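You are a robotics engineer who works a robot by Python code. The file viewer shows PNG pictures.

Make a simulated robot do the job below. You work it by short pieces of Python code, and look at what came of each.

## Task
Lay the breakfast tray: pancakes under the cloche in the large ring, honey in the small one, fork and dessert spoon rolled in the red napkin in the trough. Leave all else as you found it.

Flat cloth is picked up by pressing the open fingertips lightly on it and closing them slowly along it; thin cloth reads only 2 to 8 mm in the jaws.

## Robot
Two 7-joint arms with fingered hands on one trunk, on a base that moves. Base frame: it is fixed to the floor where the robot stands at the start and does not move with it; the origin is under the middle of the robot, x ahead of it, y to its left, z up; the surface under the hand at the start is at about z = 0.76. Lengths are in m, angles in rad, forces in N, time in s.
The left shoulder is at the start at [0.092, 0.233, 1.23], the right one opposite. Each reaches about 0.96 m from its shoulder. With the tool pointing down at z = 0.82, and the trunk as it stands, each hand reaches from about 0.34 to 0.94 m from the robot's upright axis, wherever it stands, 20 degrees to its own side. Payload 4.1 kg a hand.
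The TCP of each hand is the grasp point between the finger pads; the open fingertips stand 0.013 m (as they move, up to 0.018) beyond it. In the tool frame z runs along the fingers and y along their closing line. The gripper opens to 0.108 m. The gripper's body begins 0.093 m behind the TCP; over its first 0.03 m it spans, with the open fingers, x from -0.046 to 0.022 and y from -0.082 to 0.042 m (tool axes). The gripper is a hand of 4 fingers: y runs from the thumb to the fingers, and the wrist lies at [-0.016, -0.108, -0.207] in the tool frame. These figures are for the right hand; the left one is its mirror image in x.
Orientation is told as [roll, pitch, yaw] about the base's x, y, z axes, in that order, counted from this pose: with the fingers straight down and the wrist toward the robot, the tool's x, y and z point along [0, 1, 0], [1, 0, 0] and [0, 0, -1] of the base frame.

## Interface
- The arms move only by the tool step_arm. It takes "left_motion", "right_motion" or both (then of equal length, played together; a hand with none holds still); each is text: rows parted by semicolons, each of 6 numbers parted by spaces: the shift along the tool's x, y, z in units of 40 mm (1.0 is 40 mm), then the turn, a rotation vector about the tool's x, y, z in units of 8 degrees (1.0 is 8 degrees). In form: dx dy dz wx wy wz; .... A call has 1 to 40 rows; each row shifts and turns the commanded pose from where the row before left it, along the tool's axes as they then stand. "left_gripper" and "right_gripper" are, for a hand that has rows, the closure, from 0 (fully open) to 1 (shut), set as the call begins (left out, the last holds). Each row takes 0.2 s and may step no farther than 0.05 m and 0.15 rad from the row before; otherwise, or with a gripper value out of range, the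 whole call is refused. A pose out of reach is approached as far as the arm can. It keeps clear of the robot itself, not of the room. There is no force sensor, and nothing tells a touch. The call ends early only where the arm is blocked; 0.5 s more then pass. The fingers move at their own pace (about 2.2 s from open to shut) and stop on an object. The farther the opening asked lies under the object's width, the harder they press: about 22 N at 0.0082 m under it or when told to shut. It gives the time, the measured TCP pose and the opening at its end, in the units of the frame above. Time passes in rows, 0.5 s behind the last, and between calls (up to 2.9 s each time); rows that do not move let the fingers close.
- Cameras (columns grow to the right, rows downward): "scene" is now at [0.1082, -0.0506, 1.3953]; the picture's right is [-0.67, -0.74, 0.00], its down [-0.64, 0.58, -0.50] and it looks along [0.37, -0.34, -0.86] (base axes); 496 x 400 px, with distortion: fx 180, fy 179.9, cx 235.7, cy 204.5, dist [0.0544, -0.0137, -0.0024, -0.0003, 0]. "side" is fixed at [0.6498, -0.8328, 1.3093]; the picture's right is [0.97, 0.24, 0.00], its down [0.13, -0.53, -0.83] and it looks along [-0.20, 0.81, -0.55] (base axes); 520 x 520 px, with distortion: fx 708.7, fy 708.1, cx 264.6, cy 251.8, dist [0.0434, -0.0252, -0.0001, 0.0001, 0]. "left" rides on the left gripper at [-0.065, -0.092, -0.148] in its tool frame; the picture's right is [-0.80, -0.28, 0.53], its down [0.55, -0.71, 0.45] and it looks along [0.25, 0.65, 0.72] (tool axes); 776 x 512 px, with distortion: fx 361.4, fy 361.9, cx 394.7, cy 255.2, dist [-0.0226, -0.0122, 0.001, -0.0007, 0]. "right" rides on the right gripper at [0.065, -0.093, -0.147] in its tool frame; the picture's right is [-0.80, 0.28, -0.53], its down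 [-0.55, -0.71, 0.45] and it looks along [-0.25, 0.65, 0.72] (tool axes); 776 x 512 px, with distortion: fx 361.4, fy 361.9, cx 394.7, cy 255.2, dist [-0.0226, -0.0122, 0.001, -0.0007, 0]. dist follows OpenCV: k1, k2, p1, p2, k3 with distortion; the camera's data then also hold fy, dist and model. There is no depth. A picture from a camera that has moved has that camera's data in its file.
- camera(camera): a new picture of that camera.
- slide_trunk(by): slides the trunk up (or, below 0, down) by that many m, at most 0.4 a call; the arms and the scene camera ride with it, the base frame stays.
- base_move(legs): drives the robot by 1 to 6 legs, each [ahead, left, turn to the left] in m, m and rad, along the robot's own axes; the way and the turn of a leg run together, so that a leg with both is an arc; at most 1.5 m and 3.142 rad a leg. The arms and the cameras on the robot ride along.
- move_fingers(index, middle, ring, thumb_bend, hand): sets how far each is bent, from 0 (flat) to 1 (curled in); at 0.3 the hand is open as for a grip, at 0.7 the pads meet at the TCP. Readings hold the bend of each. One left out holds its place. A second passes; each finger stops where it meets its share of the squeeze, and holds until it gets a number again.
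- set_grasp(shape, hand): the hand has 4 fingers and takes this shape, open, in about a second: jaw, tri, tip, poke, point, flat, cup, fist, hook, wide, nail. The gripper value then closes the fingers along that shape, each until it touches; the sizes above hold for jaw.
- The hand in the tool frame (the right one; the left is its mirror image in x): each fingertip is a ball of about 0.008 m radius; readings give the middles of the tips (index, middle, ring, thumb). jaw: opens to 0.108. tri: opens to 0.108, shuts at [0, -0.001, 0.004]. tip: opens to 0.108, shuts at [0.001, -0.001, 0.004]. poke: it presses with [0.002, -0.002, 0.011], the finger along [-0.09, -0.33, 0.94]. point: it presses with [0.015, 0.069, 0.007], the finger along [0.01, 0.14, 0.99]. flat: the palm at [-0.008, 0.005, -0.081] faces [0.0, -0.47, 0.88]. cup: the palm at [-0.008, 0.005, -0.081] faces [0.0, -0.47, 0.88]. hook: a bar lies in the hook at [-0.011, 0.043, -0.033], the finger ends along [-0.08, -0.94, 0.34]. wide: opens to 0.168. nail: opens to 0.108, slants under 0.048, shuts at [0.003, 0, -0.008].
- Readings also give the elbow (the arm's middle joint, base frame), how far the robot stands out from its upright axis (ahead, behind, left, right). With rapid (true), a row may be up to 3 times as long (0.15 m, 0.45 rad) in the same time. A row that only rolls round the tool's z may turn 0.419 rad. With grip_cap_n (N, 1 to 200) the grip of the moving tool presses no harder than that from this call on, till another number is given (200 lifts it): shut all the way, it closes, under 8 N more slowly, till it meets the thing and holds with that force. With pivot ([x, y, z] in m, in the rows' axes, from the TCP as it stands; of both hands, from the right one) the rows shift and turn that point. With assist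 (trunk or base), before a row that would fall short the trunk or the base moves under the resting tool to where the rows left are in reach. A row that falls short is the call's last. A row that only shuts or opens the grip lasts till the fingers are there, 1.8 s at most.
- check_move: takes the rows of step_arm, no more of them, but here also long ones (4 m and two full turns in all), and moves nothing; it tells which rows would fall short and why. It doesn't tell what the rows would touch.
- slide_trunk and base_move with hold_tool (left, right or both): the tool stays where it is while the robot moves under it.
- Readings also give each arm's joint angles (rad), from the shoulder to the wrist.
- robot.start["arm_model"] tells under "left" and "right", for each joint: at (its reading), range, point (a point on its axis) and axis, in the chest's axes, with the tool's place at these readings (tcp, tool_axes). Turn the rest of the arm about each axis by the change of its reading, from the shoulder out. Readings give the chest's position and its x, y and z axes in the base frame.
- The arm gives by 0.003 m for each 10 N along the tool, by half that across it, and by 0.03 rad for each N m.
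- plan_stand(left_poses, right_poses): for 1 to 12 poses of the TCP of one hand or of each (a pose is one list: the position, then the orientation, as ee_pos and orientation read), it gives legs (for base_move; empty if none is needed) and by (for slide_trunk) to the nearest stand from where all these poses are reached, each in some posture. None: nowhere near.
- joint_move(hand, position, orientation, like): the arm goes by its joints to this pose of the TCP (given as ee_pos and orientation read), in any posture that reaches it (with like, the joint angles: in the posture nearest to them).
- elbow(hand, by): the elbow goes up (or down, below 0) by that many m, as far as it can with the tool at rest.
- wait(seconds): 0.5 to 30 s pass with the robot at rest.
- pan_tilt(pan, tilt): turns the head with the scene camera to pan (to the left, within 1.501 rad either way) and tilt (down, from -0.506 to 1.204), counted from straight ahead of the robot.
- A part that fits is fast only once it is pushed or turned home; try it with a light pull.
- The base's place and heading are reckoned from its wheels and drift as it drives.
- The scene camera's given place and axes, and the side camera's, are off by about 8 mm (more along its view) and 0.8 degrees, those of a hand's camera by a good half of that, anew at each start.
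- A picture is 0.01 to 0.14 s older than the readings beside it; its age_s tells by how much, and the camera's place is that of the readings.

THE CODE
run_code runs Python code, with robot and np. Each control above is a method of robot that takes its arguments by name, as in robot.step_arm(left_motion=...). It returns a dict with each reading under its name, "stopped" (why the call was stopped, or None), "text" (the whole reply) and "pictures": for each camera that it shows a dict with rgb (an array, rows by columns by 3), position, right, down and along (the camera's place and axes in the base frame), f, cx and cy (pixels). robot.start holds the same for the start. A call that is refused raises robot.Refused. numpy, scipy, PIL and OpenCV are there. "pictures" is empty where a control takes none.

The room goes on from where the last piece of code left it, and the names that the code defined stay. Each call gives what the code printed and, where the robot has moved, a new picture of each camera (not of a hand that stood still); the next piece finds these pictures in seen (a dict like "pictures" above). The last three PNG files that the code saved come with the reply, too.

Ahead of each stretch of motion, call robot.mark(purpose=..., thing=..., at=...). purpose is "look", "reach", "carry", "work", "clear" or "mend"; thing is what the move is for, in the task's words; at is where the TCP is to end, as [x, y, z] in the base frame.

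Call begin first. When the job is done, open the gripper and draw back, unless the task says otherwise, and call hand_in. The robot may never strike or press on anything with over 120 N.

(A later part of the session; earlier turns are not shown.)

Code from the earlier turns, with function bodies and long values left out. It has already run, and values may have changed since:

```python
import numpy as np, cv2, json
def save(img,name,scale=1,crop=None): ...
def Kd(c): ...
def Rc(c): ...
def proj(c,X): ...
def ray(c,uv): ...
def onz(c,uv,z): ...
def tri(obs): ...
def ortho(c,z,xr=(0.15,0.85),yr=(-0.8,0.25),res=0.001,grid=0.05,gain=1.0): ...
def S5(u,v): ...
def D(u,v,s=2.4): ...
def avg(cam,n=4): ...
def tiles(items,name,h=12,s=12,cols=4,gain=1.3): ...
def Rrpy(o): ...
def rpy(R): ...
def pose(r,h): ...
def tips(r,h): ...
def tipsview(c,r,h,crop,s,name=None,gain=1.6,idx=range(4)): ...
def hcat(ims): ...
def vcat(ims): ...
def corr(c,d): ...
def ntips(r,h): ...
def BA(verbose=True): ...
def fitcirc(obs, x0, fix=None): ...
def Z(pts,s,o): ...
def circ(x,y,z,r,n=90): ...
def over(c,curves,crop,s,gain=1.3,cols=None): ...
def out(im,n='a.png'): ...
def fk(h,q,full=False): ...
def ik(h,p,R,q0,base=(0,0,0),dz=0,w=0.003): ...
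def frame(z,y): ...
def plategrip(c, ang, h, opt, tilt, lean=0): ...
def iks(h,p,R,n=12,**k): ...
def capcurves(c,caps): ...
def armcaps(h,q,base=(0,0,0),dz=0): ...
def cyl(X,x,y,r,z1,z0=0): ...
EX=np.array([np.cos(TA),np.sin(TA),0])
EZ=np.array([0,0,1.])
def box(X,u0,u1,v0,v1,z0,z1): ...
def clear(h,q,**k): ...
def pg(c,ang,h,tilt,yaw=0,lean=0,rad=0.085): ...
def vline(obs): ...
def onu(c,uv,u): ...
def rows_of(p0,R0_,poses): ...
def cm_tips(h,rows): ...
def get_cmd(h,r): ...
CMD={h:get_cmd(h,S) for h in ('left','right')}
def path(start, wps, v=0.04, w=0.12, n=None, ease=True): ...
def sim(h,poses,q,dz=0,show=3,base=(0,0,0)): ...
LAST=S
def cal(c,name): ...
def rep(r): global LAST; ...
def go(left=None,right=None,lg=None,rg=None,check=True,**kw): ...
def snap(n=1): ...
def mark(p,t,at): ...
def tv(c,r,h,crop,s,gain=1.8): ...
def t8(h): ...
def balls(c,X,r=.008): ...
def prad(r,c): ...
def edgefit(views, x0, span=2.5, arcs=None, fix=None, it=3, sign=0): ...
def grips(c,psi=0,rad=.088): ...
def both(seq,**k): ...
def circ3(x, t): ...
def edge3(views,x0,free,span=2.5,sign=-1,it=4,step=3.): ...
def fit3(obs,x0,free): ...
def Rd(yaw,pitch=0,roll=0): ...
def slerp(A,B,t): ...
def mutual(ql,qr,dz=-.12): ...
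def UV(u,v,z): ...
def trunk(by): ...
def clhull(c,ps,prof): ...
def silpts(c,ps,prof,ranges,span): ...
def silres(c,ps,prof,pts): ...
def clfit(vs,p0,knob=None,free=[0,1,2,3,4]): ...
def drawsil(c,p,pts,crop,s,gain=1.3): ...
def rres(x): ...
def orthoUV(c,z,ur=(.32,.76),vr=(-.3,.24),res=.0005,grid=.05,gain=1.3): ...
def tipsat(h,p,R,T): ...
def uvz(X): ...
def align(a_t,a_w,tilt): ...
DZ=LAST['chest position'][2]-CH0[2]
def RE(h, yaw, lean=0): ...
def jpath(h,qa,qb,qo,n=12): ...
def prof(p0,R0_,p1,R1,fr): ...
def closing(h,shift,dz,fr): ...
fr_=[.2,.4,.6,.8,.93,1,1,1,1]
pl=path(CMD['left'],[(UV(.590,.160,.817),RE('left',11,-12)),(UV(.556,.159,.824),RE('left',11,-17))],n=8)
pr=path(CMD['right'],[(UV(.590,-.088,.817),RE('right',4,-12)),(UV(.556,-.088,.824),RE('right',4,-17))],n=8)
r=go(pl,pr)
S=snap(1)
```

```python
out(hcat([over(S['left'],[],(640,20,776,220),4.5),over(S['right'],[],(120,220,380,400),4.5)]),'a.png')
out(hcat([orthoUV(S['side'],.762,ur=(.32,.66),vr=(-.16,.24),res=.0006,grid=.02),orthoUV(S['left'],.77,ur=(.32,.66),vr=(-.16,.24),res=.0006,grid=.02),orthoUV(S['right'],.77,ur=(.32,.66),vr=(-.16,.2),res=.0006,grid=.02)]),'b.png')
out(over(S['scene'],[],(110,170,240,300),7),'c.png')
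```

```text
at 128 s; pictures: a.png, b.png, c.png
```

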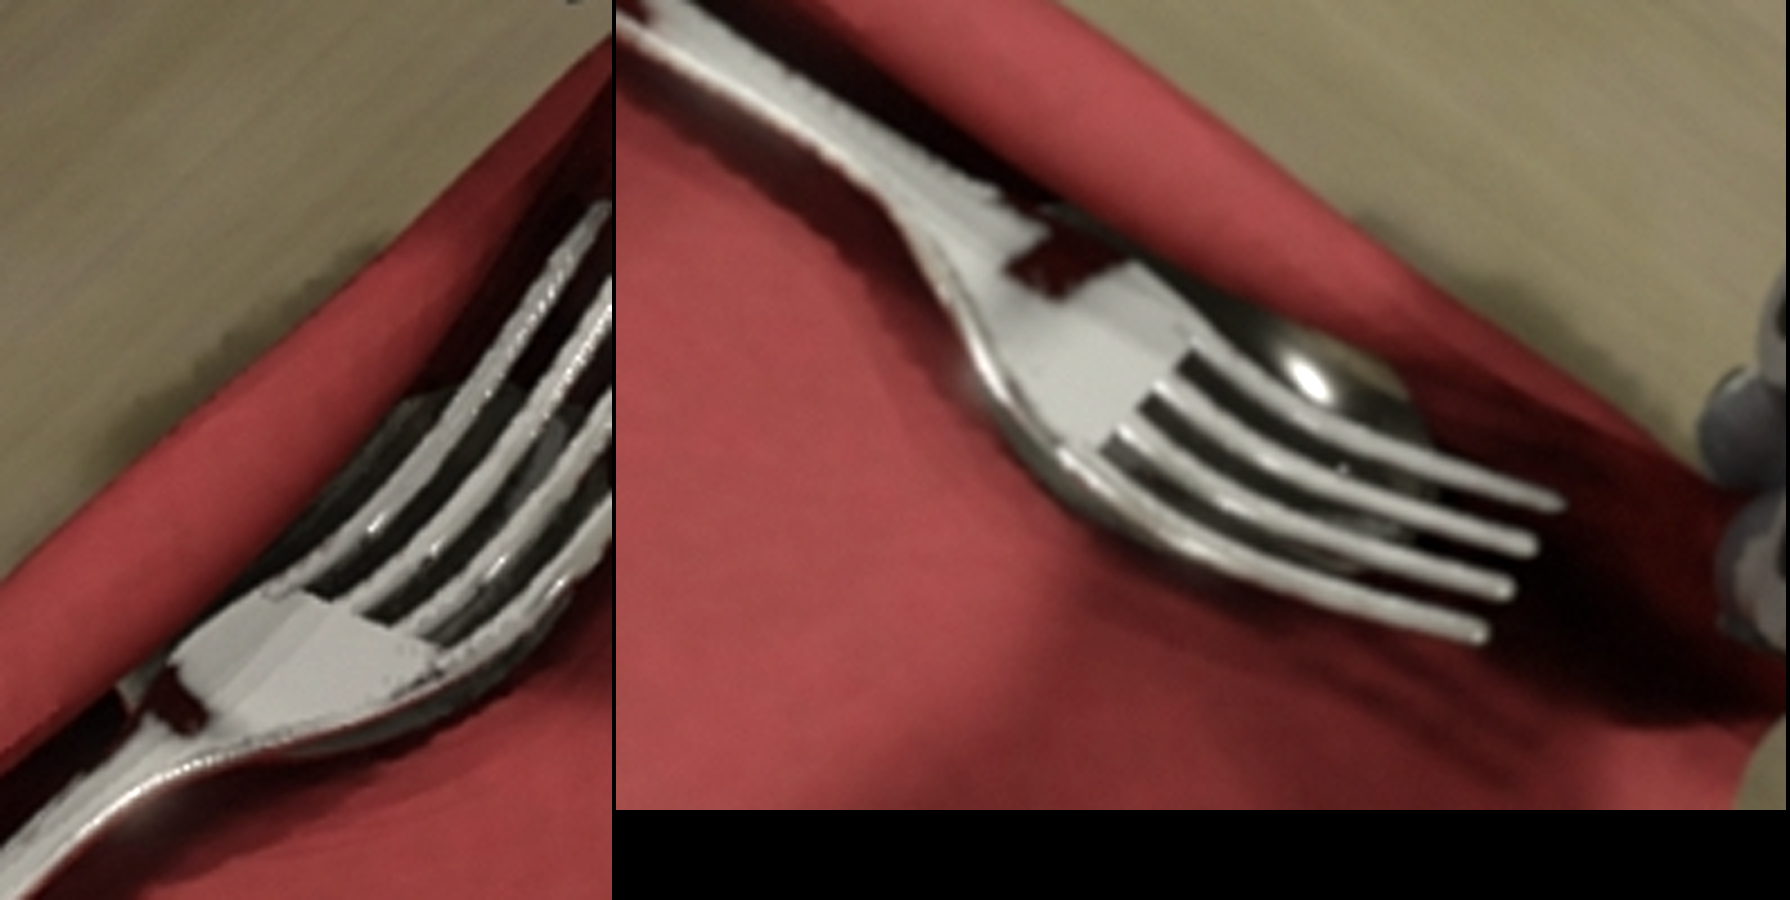

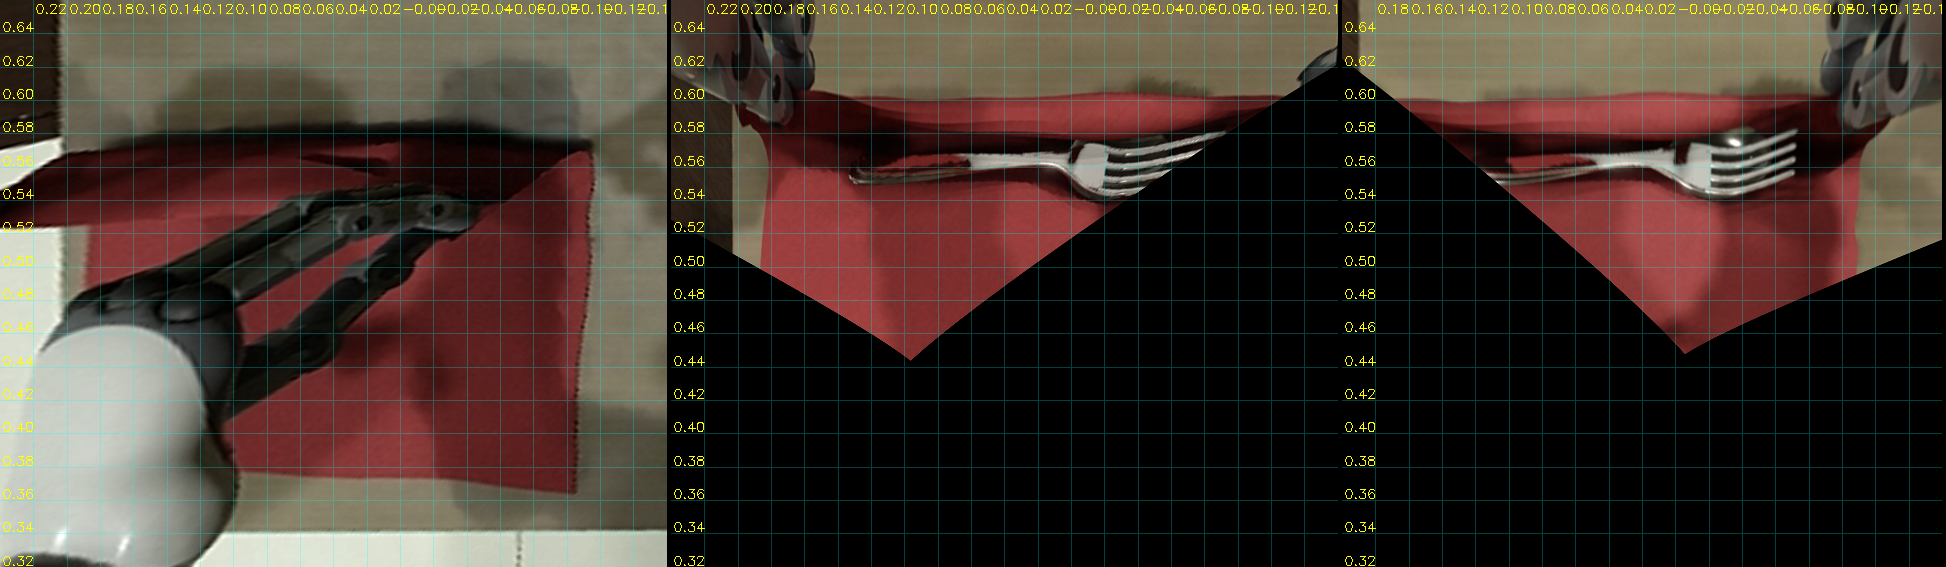

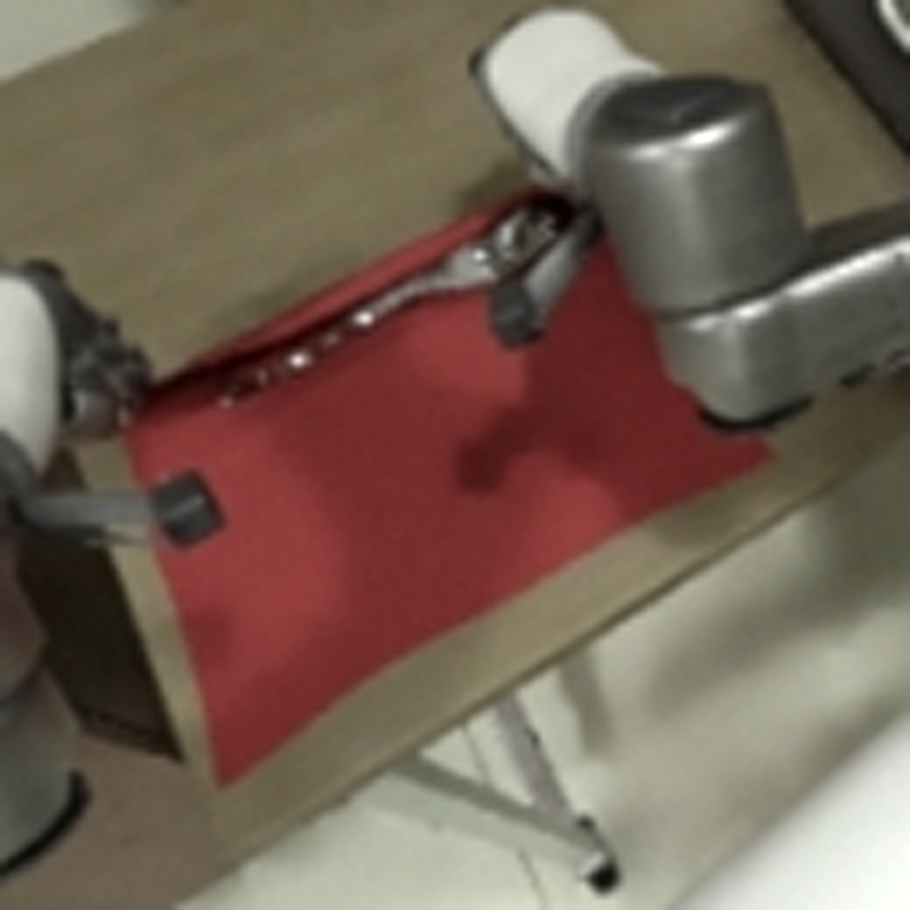

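```python
mark('work','red napkin, fold over the cutlery',UV(.503,-.088,.781))
pl=path(CMD['left'],[(UV(.524,.159,.815),RE('left',11,-20)),(UV(.507,.159,.798),RE('left',11,-22)),(UV(.503,.159,.781),RE('left',11,-22))],n=8)
pr=path(CMD['right'],[(UV(.524,-.088,.817),RE('right',4,-20)),(UV(.507,-.088,.80),RE('right',4,-22)),(UV(.503,-.088,.782),RE('right',4,-22))],n=8)
q3=sim('left',pl,LAST['left_joint angles'],dz=DZ); q4=sim('right',pr,LAST['right_joint angles'],dz=DZ); print(mutual(q3,q4,DZ))
r=go(pl,pr)
S=snap(1)
out(hcat([over(S['left'],[],(250,0,776,512),1.7),over(S['right'],[],(0,0,526,512),1.7)]),'a.png')
out(over(S['side'],[],(220,180,420,380),5),'b.png')
```

```text
0 0.000 [ 0.85  0.81 -1.56  2.06 -0.15 -1.14  1.57] [0.35 0.46 1.06] 0.105 palm-table
3 0.000 [ 0.77  0.81 -1.58  2.09 -0.3  -1.18  1.61] [0.33 0.46 1.04] 0.094 palm-table
6 0.000 [ 0.71  0.8  -1.61  2.05 -0.42 -1.16  1.65] [0.31 0.46 1.02] 0.067 palm-table
7 0.000 [ 0.7   0.79 -1.61  2.03 -0.43 -1.16  1.65] [0.31 0.46 1.01] 0.061 palm-table
0 0.000 [ 0.32  0.71 -1.05  2.17 -0.31 -1.44  1.36] [ 0.21 -0.46  0.94] 0.105 palm-table
3 0.000 [ 0.25  0.71 -1.1   2.19 -0.46 -1.44  1.4 ] [ 0.18 -0.46  0.93] 0.095 palm-table
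6 0.000 [ 0.2   0.7  -1.14  2.13 -0.57 -1.38  1.46] [ 0.16 -0.46  0.92] 0.067 palm-table
7 0.000 [ 0.19  0.7  -1.15  2.12 -0.58 -1.37  1.47] [ 0.16 -0.46  0.92] 0.062 palm-table
(0.095, 'cam', 'cam')
t 129.9 stopped None chest [0.0044, -0.0005, 1.2198]
left [0.5225 0.077  0.7826] err [ 0.7 -0.4  1.6] rot [0.002 0.005 0.003] w 0.0001 bend [0.69, 0.71, 0.71, 0.7] q [ 0.7   0.79 -1.61  2.05 -0.42 -1.17  1.65] 0.065 palm-table
right [ 0.4809 -0.1668  0.7821] err [-1.9 -0.4  0.1] rot [-0.     0.009 -0.002] w 0.0 bend [0.7, 0.71, 0.72, 0.7] q [ 0.19  0.7  -1.14  2.13 -0.58 -1.38  1.46] 0.064 palm-table
at 130 s; pictures: scene, right, left, side, a.png, b.png
```

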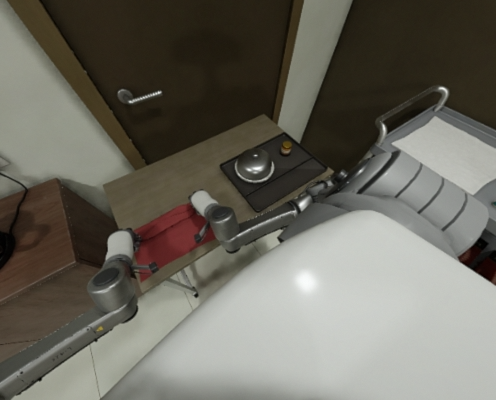

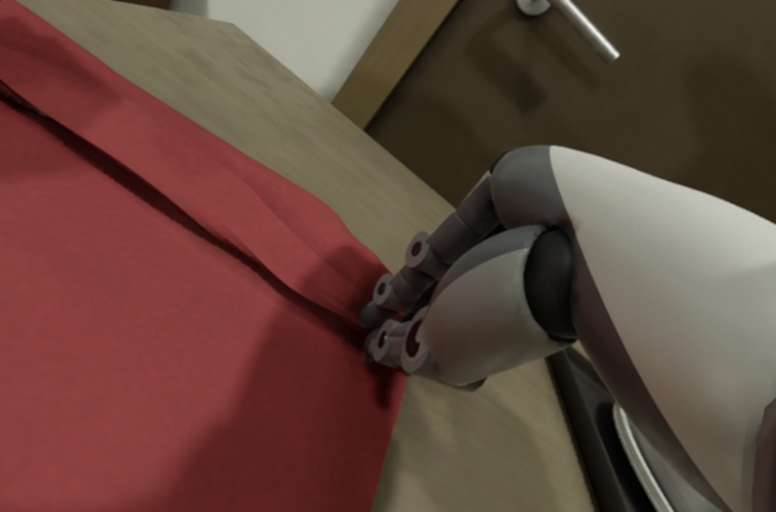

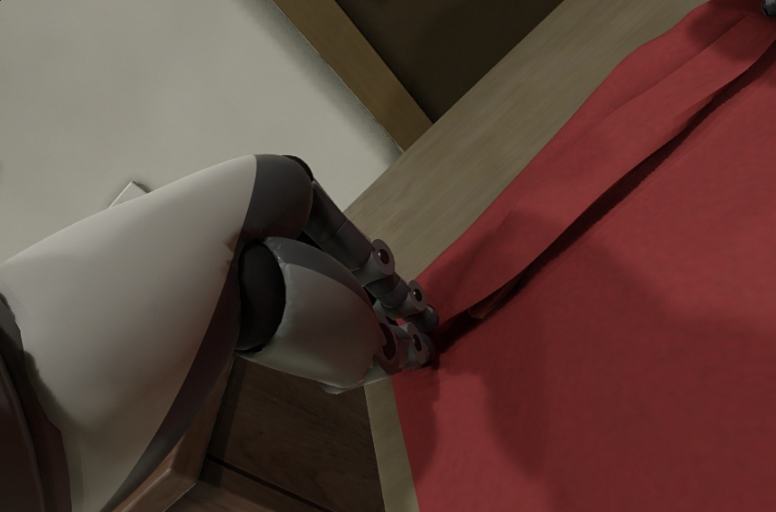

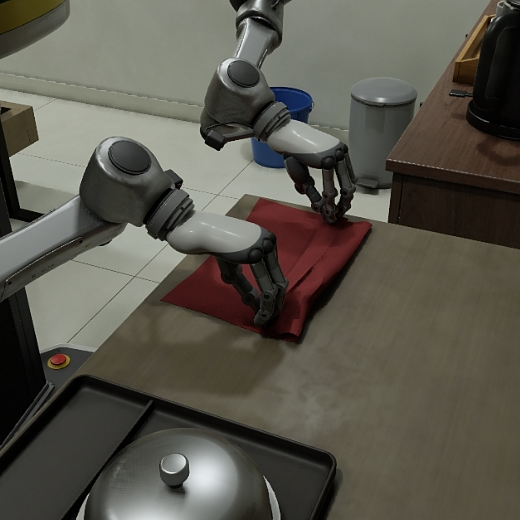

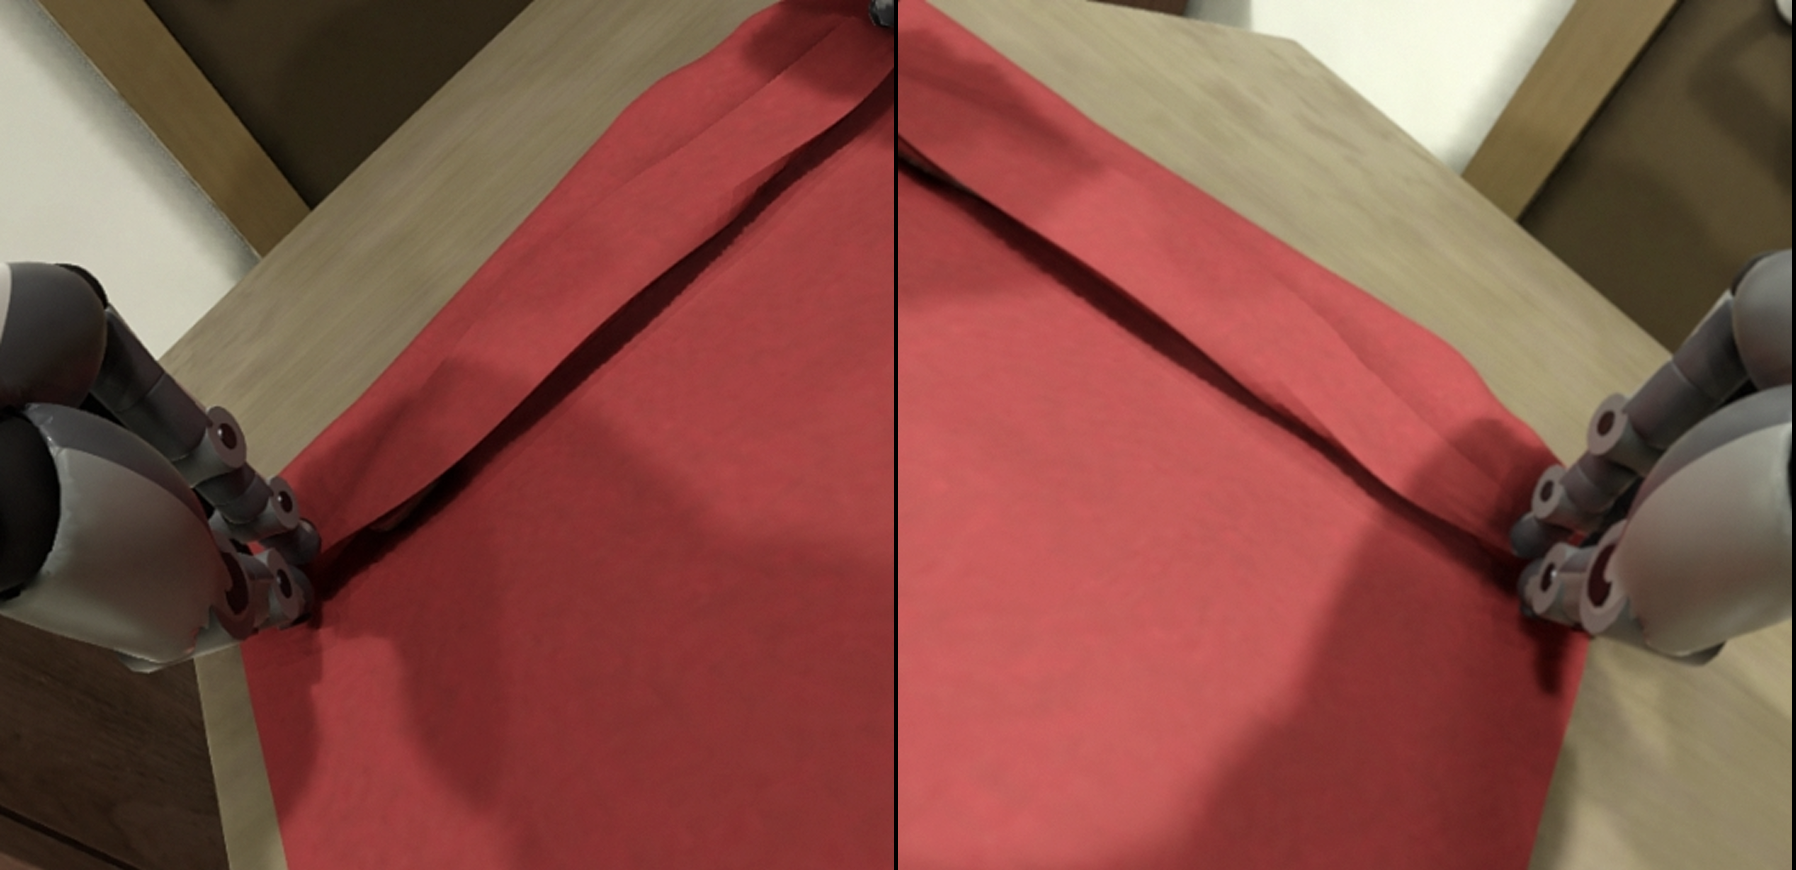

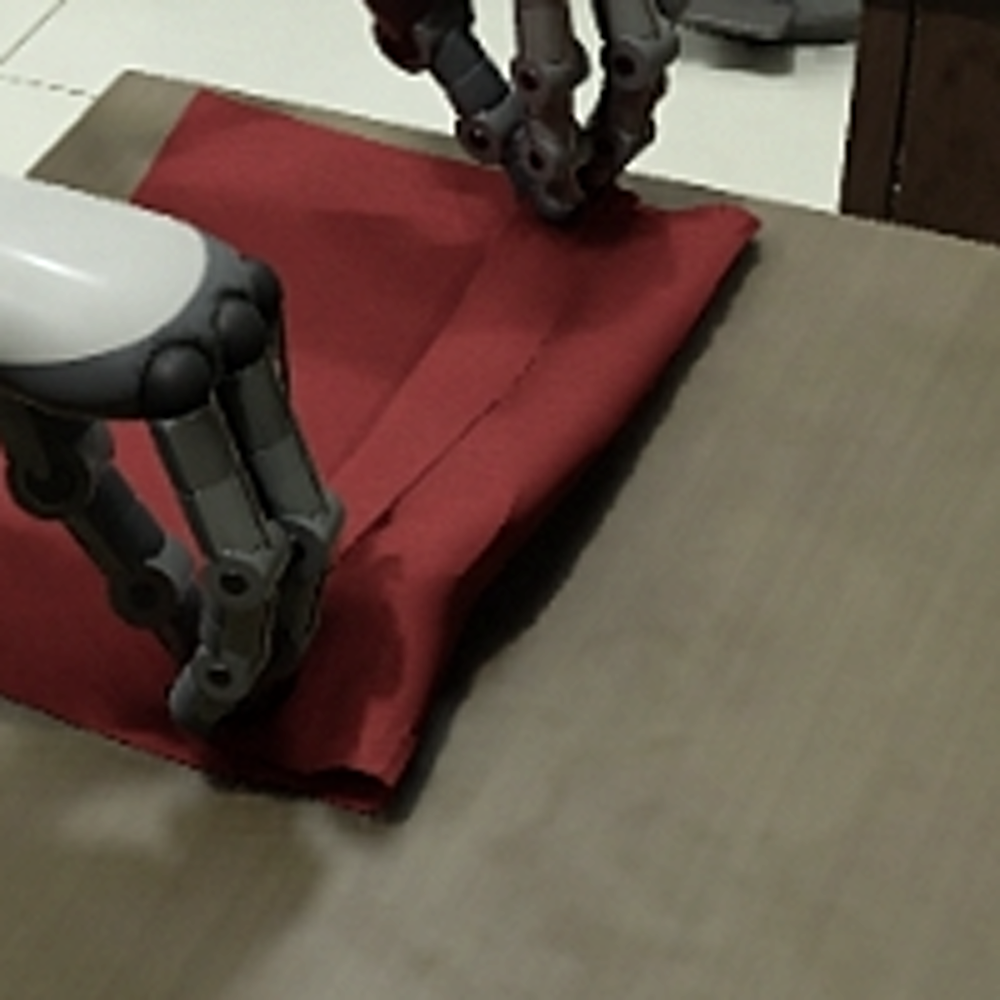

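```python
out(hcat([over(S['left'],[],(420,230,580,370),6,gain=2.2),over(S['right'],[],(160,180,400,380),4.2,gain=1.8)]),'a.png')
out(hcat([orthoUV(S['left'],.768,ur=(.44,.62),vr=(-.14,.22),res=.0004,grid=.02,gain=1.7),orthoUV(S['right'],.768,ur=(.44,.62),vr=(-.14,.22),res=.0004,grid=.02)]),'b.png')
out(orthoUV(S['side'],.765,ur=(.32,.64),vr=(-.16,.24),res=.0004,grid=.02,gain=1.6),'c.png')
print(uvz(onz(S['left'],(478,315),.765)))
```

```text
Traceback (most recent call last):
  File "code77", line 4, in <module>
    print(uvz(onz(S['left'],(478,315),.765)))
          ~~~^^^^^^^^^^^^^^^^^^^^^^^^^^^^^^^
  File "code51", line 2, in uvz
    def uvz(X): return np.array([X@EX,X@EY,X[2]]).round(4)
                                           ~^^^
IndexError: index 2 is out of bounds for axis 0 with size 1
at 130 s; pictures: a.png, b.png, c.png
```

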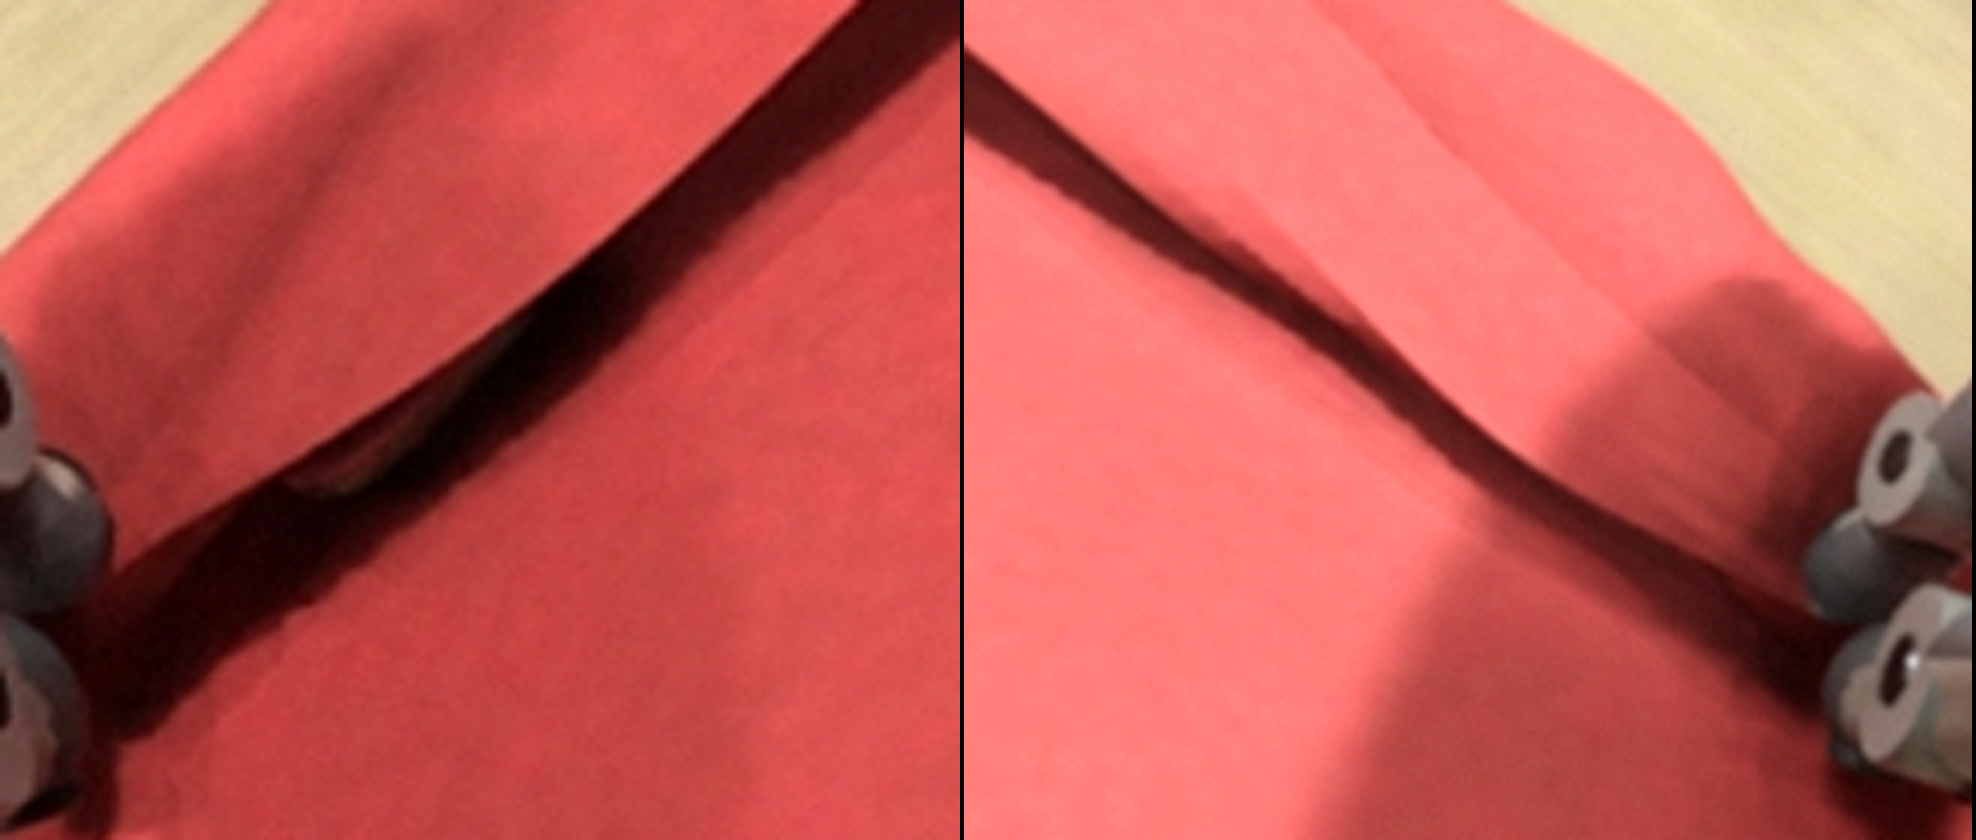

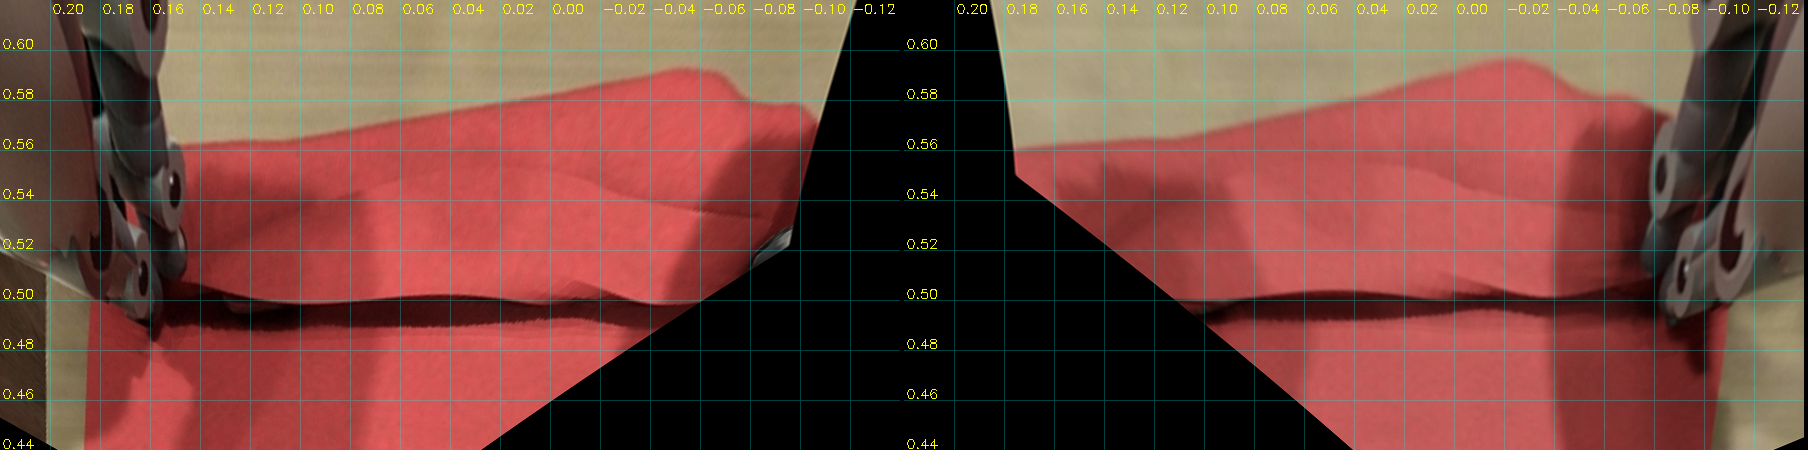

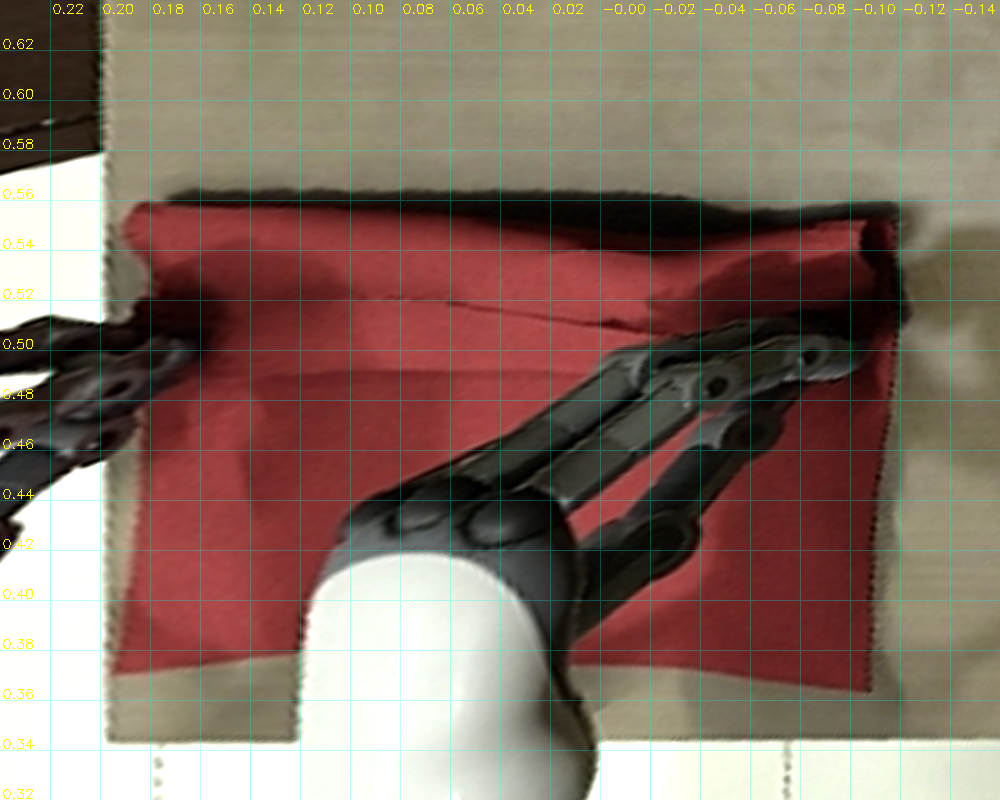

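```python
mark('clear','red napkin',UV(.485,-.086,.81))
def rel(h,toe,v):
    p,R=CMD[h]; z=p[2]
    return [(p+EZ*.001,R),(p+EZ*.003,R),(p+EZ*.006-EX*.001,R),(UV(.499,v,z+.015),RE(h,toe,-21)),(UV(.491,v,z+.026),RE(h,toe,-19)),(UV(.484,v,z+.031),RE(h,toe,-17))]
r=go(rel('left',11,.159),rel('right',4,-.088),lg=.8,rg=.8,grip_cap_n=200)
S=snap(1)
out(hcat([over(S['left'],[],(250,0,776,512),1.7),over(S['right'],[],(0,0,526,512),1.7)]),'a.png')
out(over(S['side'],[],(220,180,420,380),5),'b.png')
```

```text
t 133.5 stopped None chest [0.0044, -0.0005, 1.2193]
left [0.5046 0.081  0.8119] err [ 1.5  0.5 -0.1] rot [-0.003  0.001 -0.001] w 0.0221 bend [0.62, 0.62, 0.62, 0.62] q [ 0.76  0.84 -1.61  2.19 -0.27 -1.25  1.59] 0.096 palm-table
right [ 0.4633 -0.1626  0.8134] err [-0.7  0.8  0.4] rot [0.001 0.001 0.002] w 0.0202 bend [0.62, 0.62, 0.62, 0.63] q [ 0.2   0.7  -1.12  2.28 -0.46 -1.51  1.36] 0.096 palm-table
at 134 s; pictures: scene, right, left, side, a.png, b.png
```

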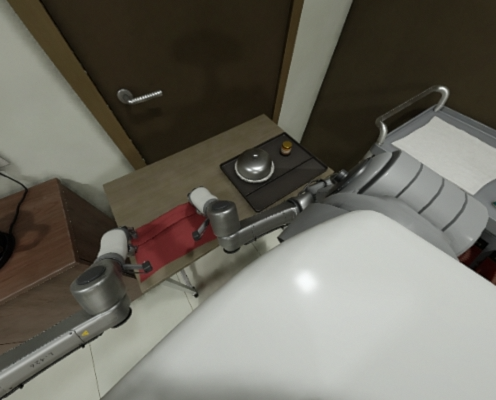

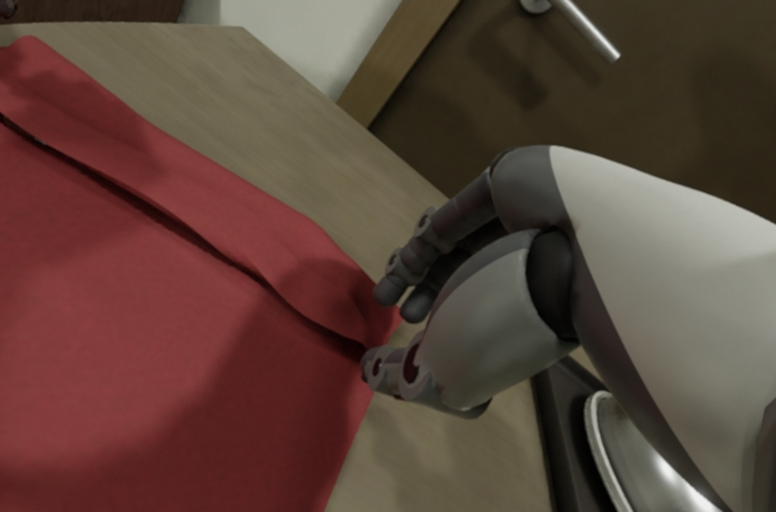

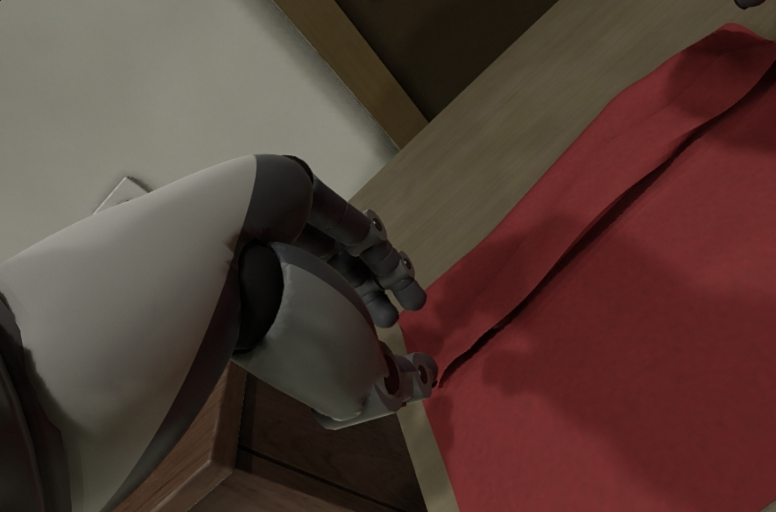

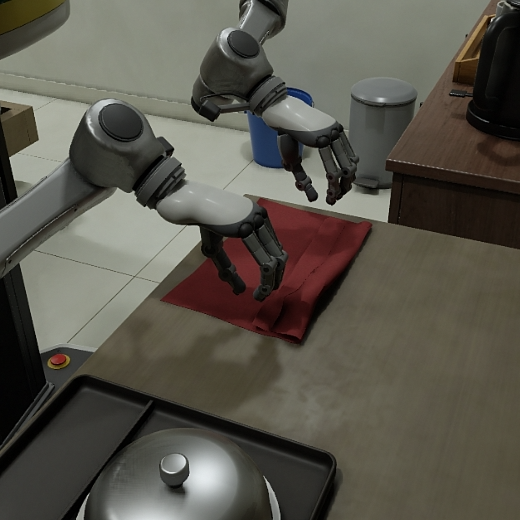

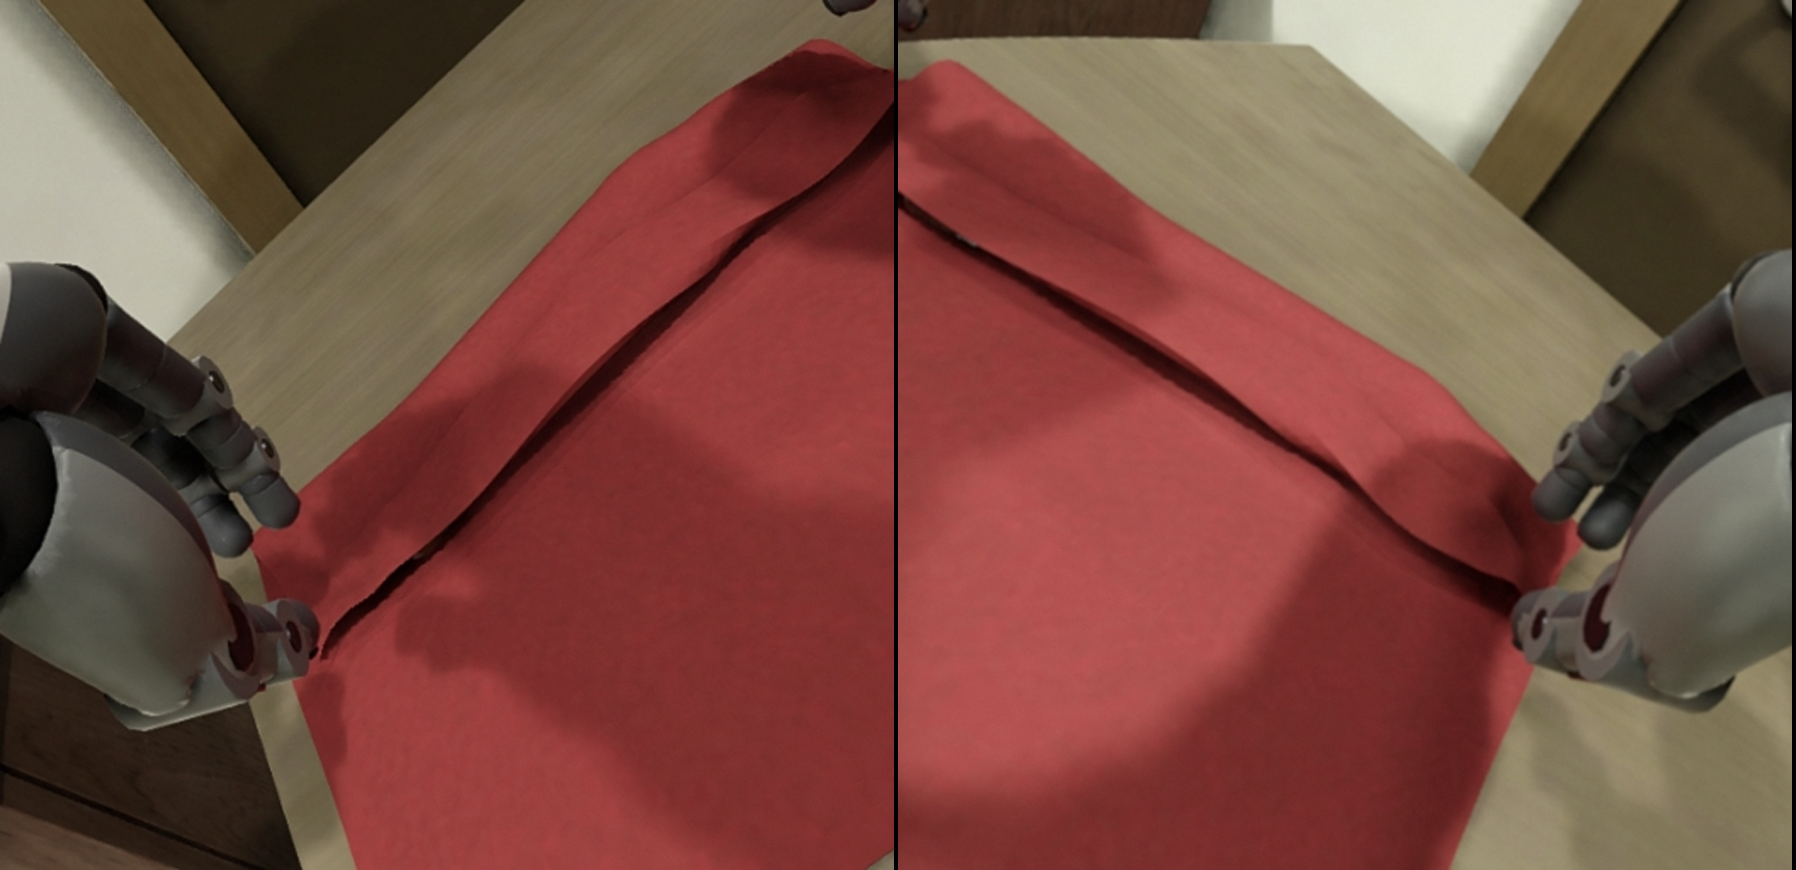

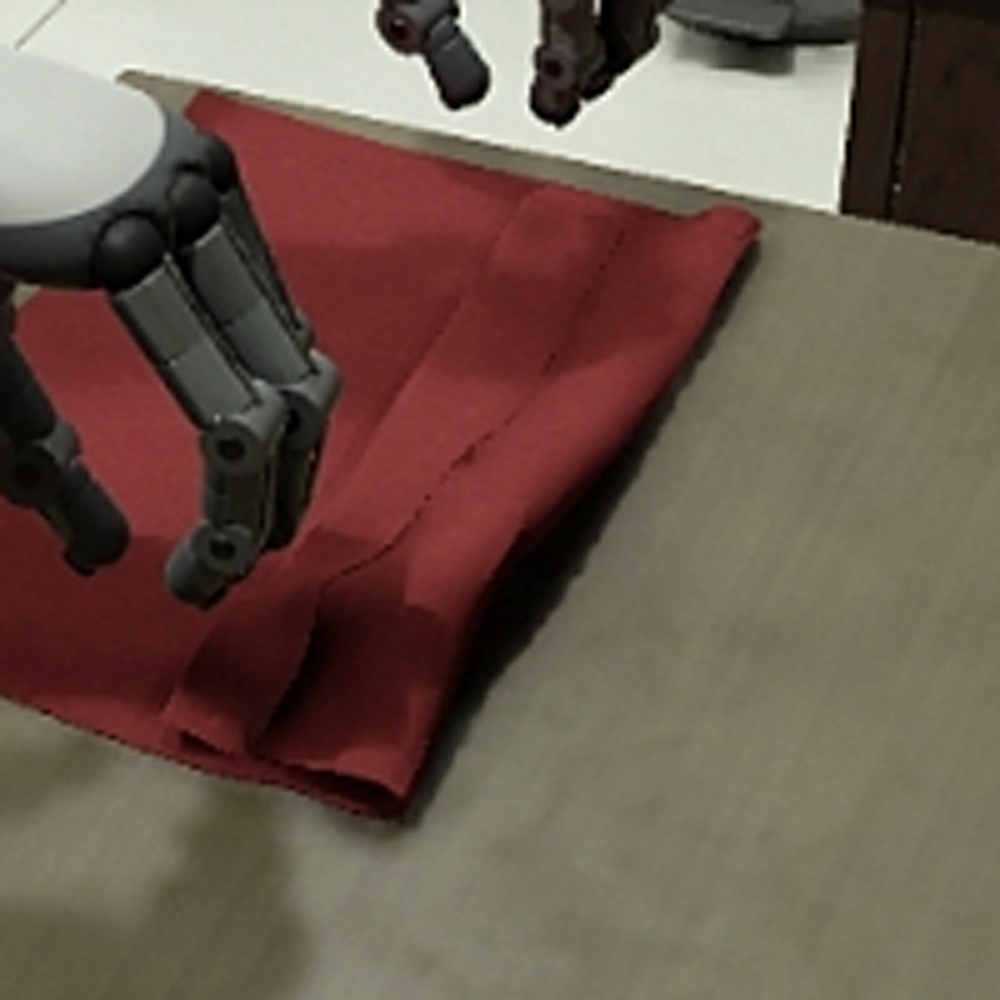

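```python
out(orthoUV(S['side'],.762,ur=(.32,.60),vr=(-.16,.24),res=.0004,grid=.02,gain=1.6),'a.png')
out(hcat([orthoUV(S['left'],.765,ur=(.34,.62),vr=(-.14,.22),res=.0004,grid=.02,gain=1.7),orthoUV(S['right'],.765,ur=(.34,.62),vr=(-.14,.22),res=.0004,grid=.02)]),'b.png')
print(np.array([uvz(x) for x in onz(S['side'],[(161,300),(258,199)],.762)]))
for h,toe,v in (('left',12,.158),('right',10,-.068)):
    pa=path(CMD[h],[(UV(.41,v,.81),RE(h,toe,-3)),(UV(.388,v,.772),RE(h,toe,0))],n=6)
    pb=path(pa[-1],[(UV(.42,v,.82),RE(h,toe,3)),(UV(.50,v,.87),RE(h,toe,12)),(UV(.57,v,.84),RE(h,toe,22)),(UV(.61,v,.785),RE(h,toe,30))],n=12)
    q=sim(h,pa,LAST[h+'_joint angles'],dz=DZ,show=2); globals()['qn'+h[0]]=q
    q=sim(h,pb,q,dz=DZ); globals()['qe'+h[0]]=q
    print(robot.check_move(**{h+'_motion':rows_of(*CMD[h],pa+pb)})['text'])
print(mutual(qnl,qnr,DZ),mutual(qel,qer,DZ))
```

```text
[[ 0.3628 -0.1038  0.762 ]
 [ 0.3681  0.1936  0.762 ]]
0 0.000 [ 0.75  0.84 -1.62  2.22 -0.24 -1.26  1.58] [0.32 0.47 1.04] 0.094 palm-table
2 0.000 [ 0.77  0.87 -1.64  2.34 -0.09 -1.33  1.55] [0.32 0.48 1.05] 0.093 palm-table
4 0.000 [ 0.74  0.87 -1.67  2.35 -0.04 -1.32  1.55] [0.31 0.48 1.04] 0.068 palm-table
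5 0.000 [ 0.72  0.86 -1.68  2.32 -0.05 -1.3   1.55] [0.31 0.48 1.03] 0.053 palm-table
0 0.000 [ 0.75  0.87 -1.67  2.34 -0.   -1.31  1.54] [0.31 0.48 1.04] 0.065 palm-table
3 0.000 [ 0.96  0.89 -1.55  2.36  0.4  -1.29  1.48] [0.36 0.47 1.1 ] 0.124 palm-table
6 0.000 [ 1.13  0.84 -1.46  2.12  0.84 -1.19  1.3 ] [0.4  0.44 1.15] 0.141 palm-table
9 0.000 [ 1.18  0.67 -1.45  1.7   1.17 -1.11  0.99] [0.43 0.38 1.14] 0.087 palm-table
11 0.000 [ 1.17  0.57 -1.45  1.49  1.27 -1.11  0.85] [0.44 0.35 1.12] 0.05 palm-table
every row is in reach
left fingertips at the last pose, as now bent (base frame): [[0.637, 0.046, 0.774], [0.644, 0.063, 0.771], [0.651, 0.079, 0.773], [0.611, 0.068, 0.792]]
0 0.000 [ 0.2   0.68 -1.13  2.29 -0.43 -1.53  1.34] [ 0.16 -0.46  0.92] 0.095 palm-table
2 0.000 [ 0.2   0.66 -1.16  2.39 -0.31 -1.64  1.27] [ 0.16 -0.45  0.91] 0.094 palm-table
4 0.000 [ 0.16  0.65 -1.18  2.39 -0.25 -1.63  1.27] [ 0.14 -0.45  0.91] 0.069 palm-table
5 0.000 [ 0.14  0.66 -1.19  2.36 -0.26 -1.6   1.28] [ 0.14 -0.45  0.91] 0.053 palm-table
0 0.000 [ 0.16  0.65 -1.17  2.39 -0.22 -1.63  1.27] [ 0.15 -0.45  0.91] 0.065 palm-table
3 0.000 [ 0.33  0.65 -0.96  2.44  0.16 -1.79  1.21] [ 0.21 -0.44  0.93] 0.1 upper-tray
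6 0.000 [ 0.49  0.63 -0.75  2.25  0.54 -1.8   1.12] [ 0.27 -0.43  0.96] 0.115 upper-cloche
9 0.000 [ 0.59  0.58 -0.7   1.88  0.74 -1.68  0.96] [ 0.31 -0.41  0.97] 0.087 palm-table
11 0.000 [ 0.62  0.54 -0.71  1.7   0.79 -1.62  0.88] [ 0.32 -0.39  0.97] 0.05 palm-table
every row is in reach
right fingertips at the last pose, as now bent (base frame): [[0.606, -0.154, 0.772], [0.606, -0.172, 0.771], [0.608, -0.19, 0.773], [0.573, -0.165, 0.791]]
(0.087, 'cam', 'cam') (0.087, 'cam', 'cam')
at 134 s; pictures: scene, side, a.png, b.png
```

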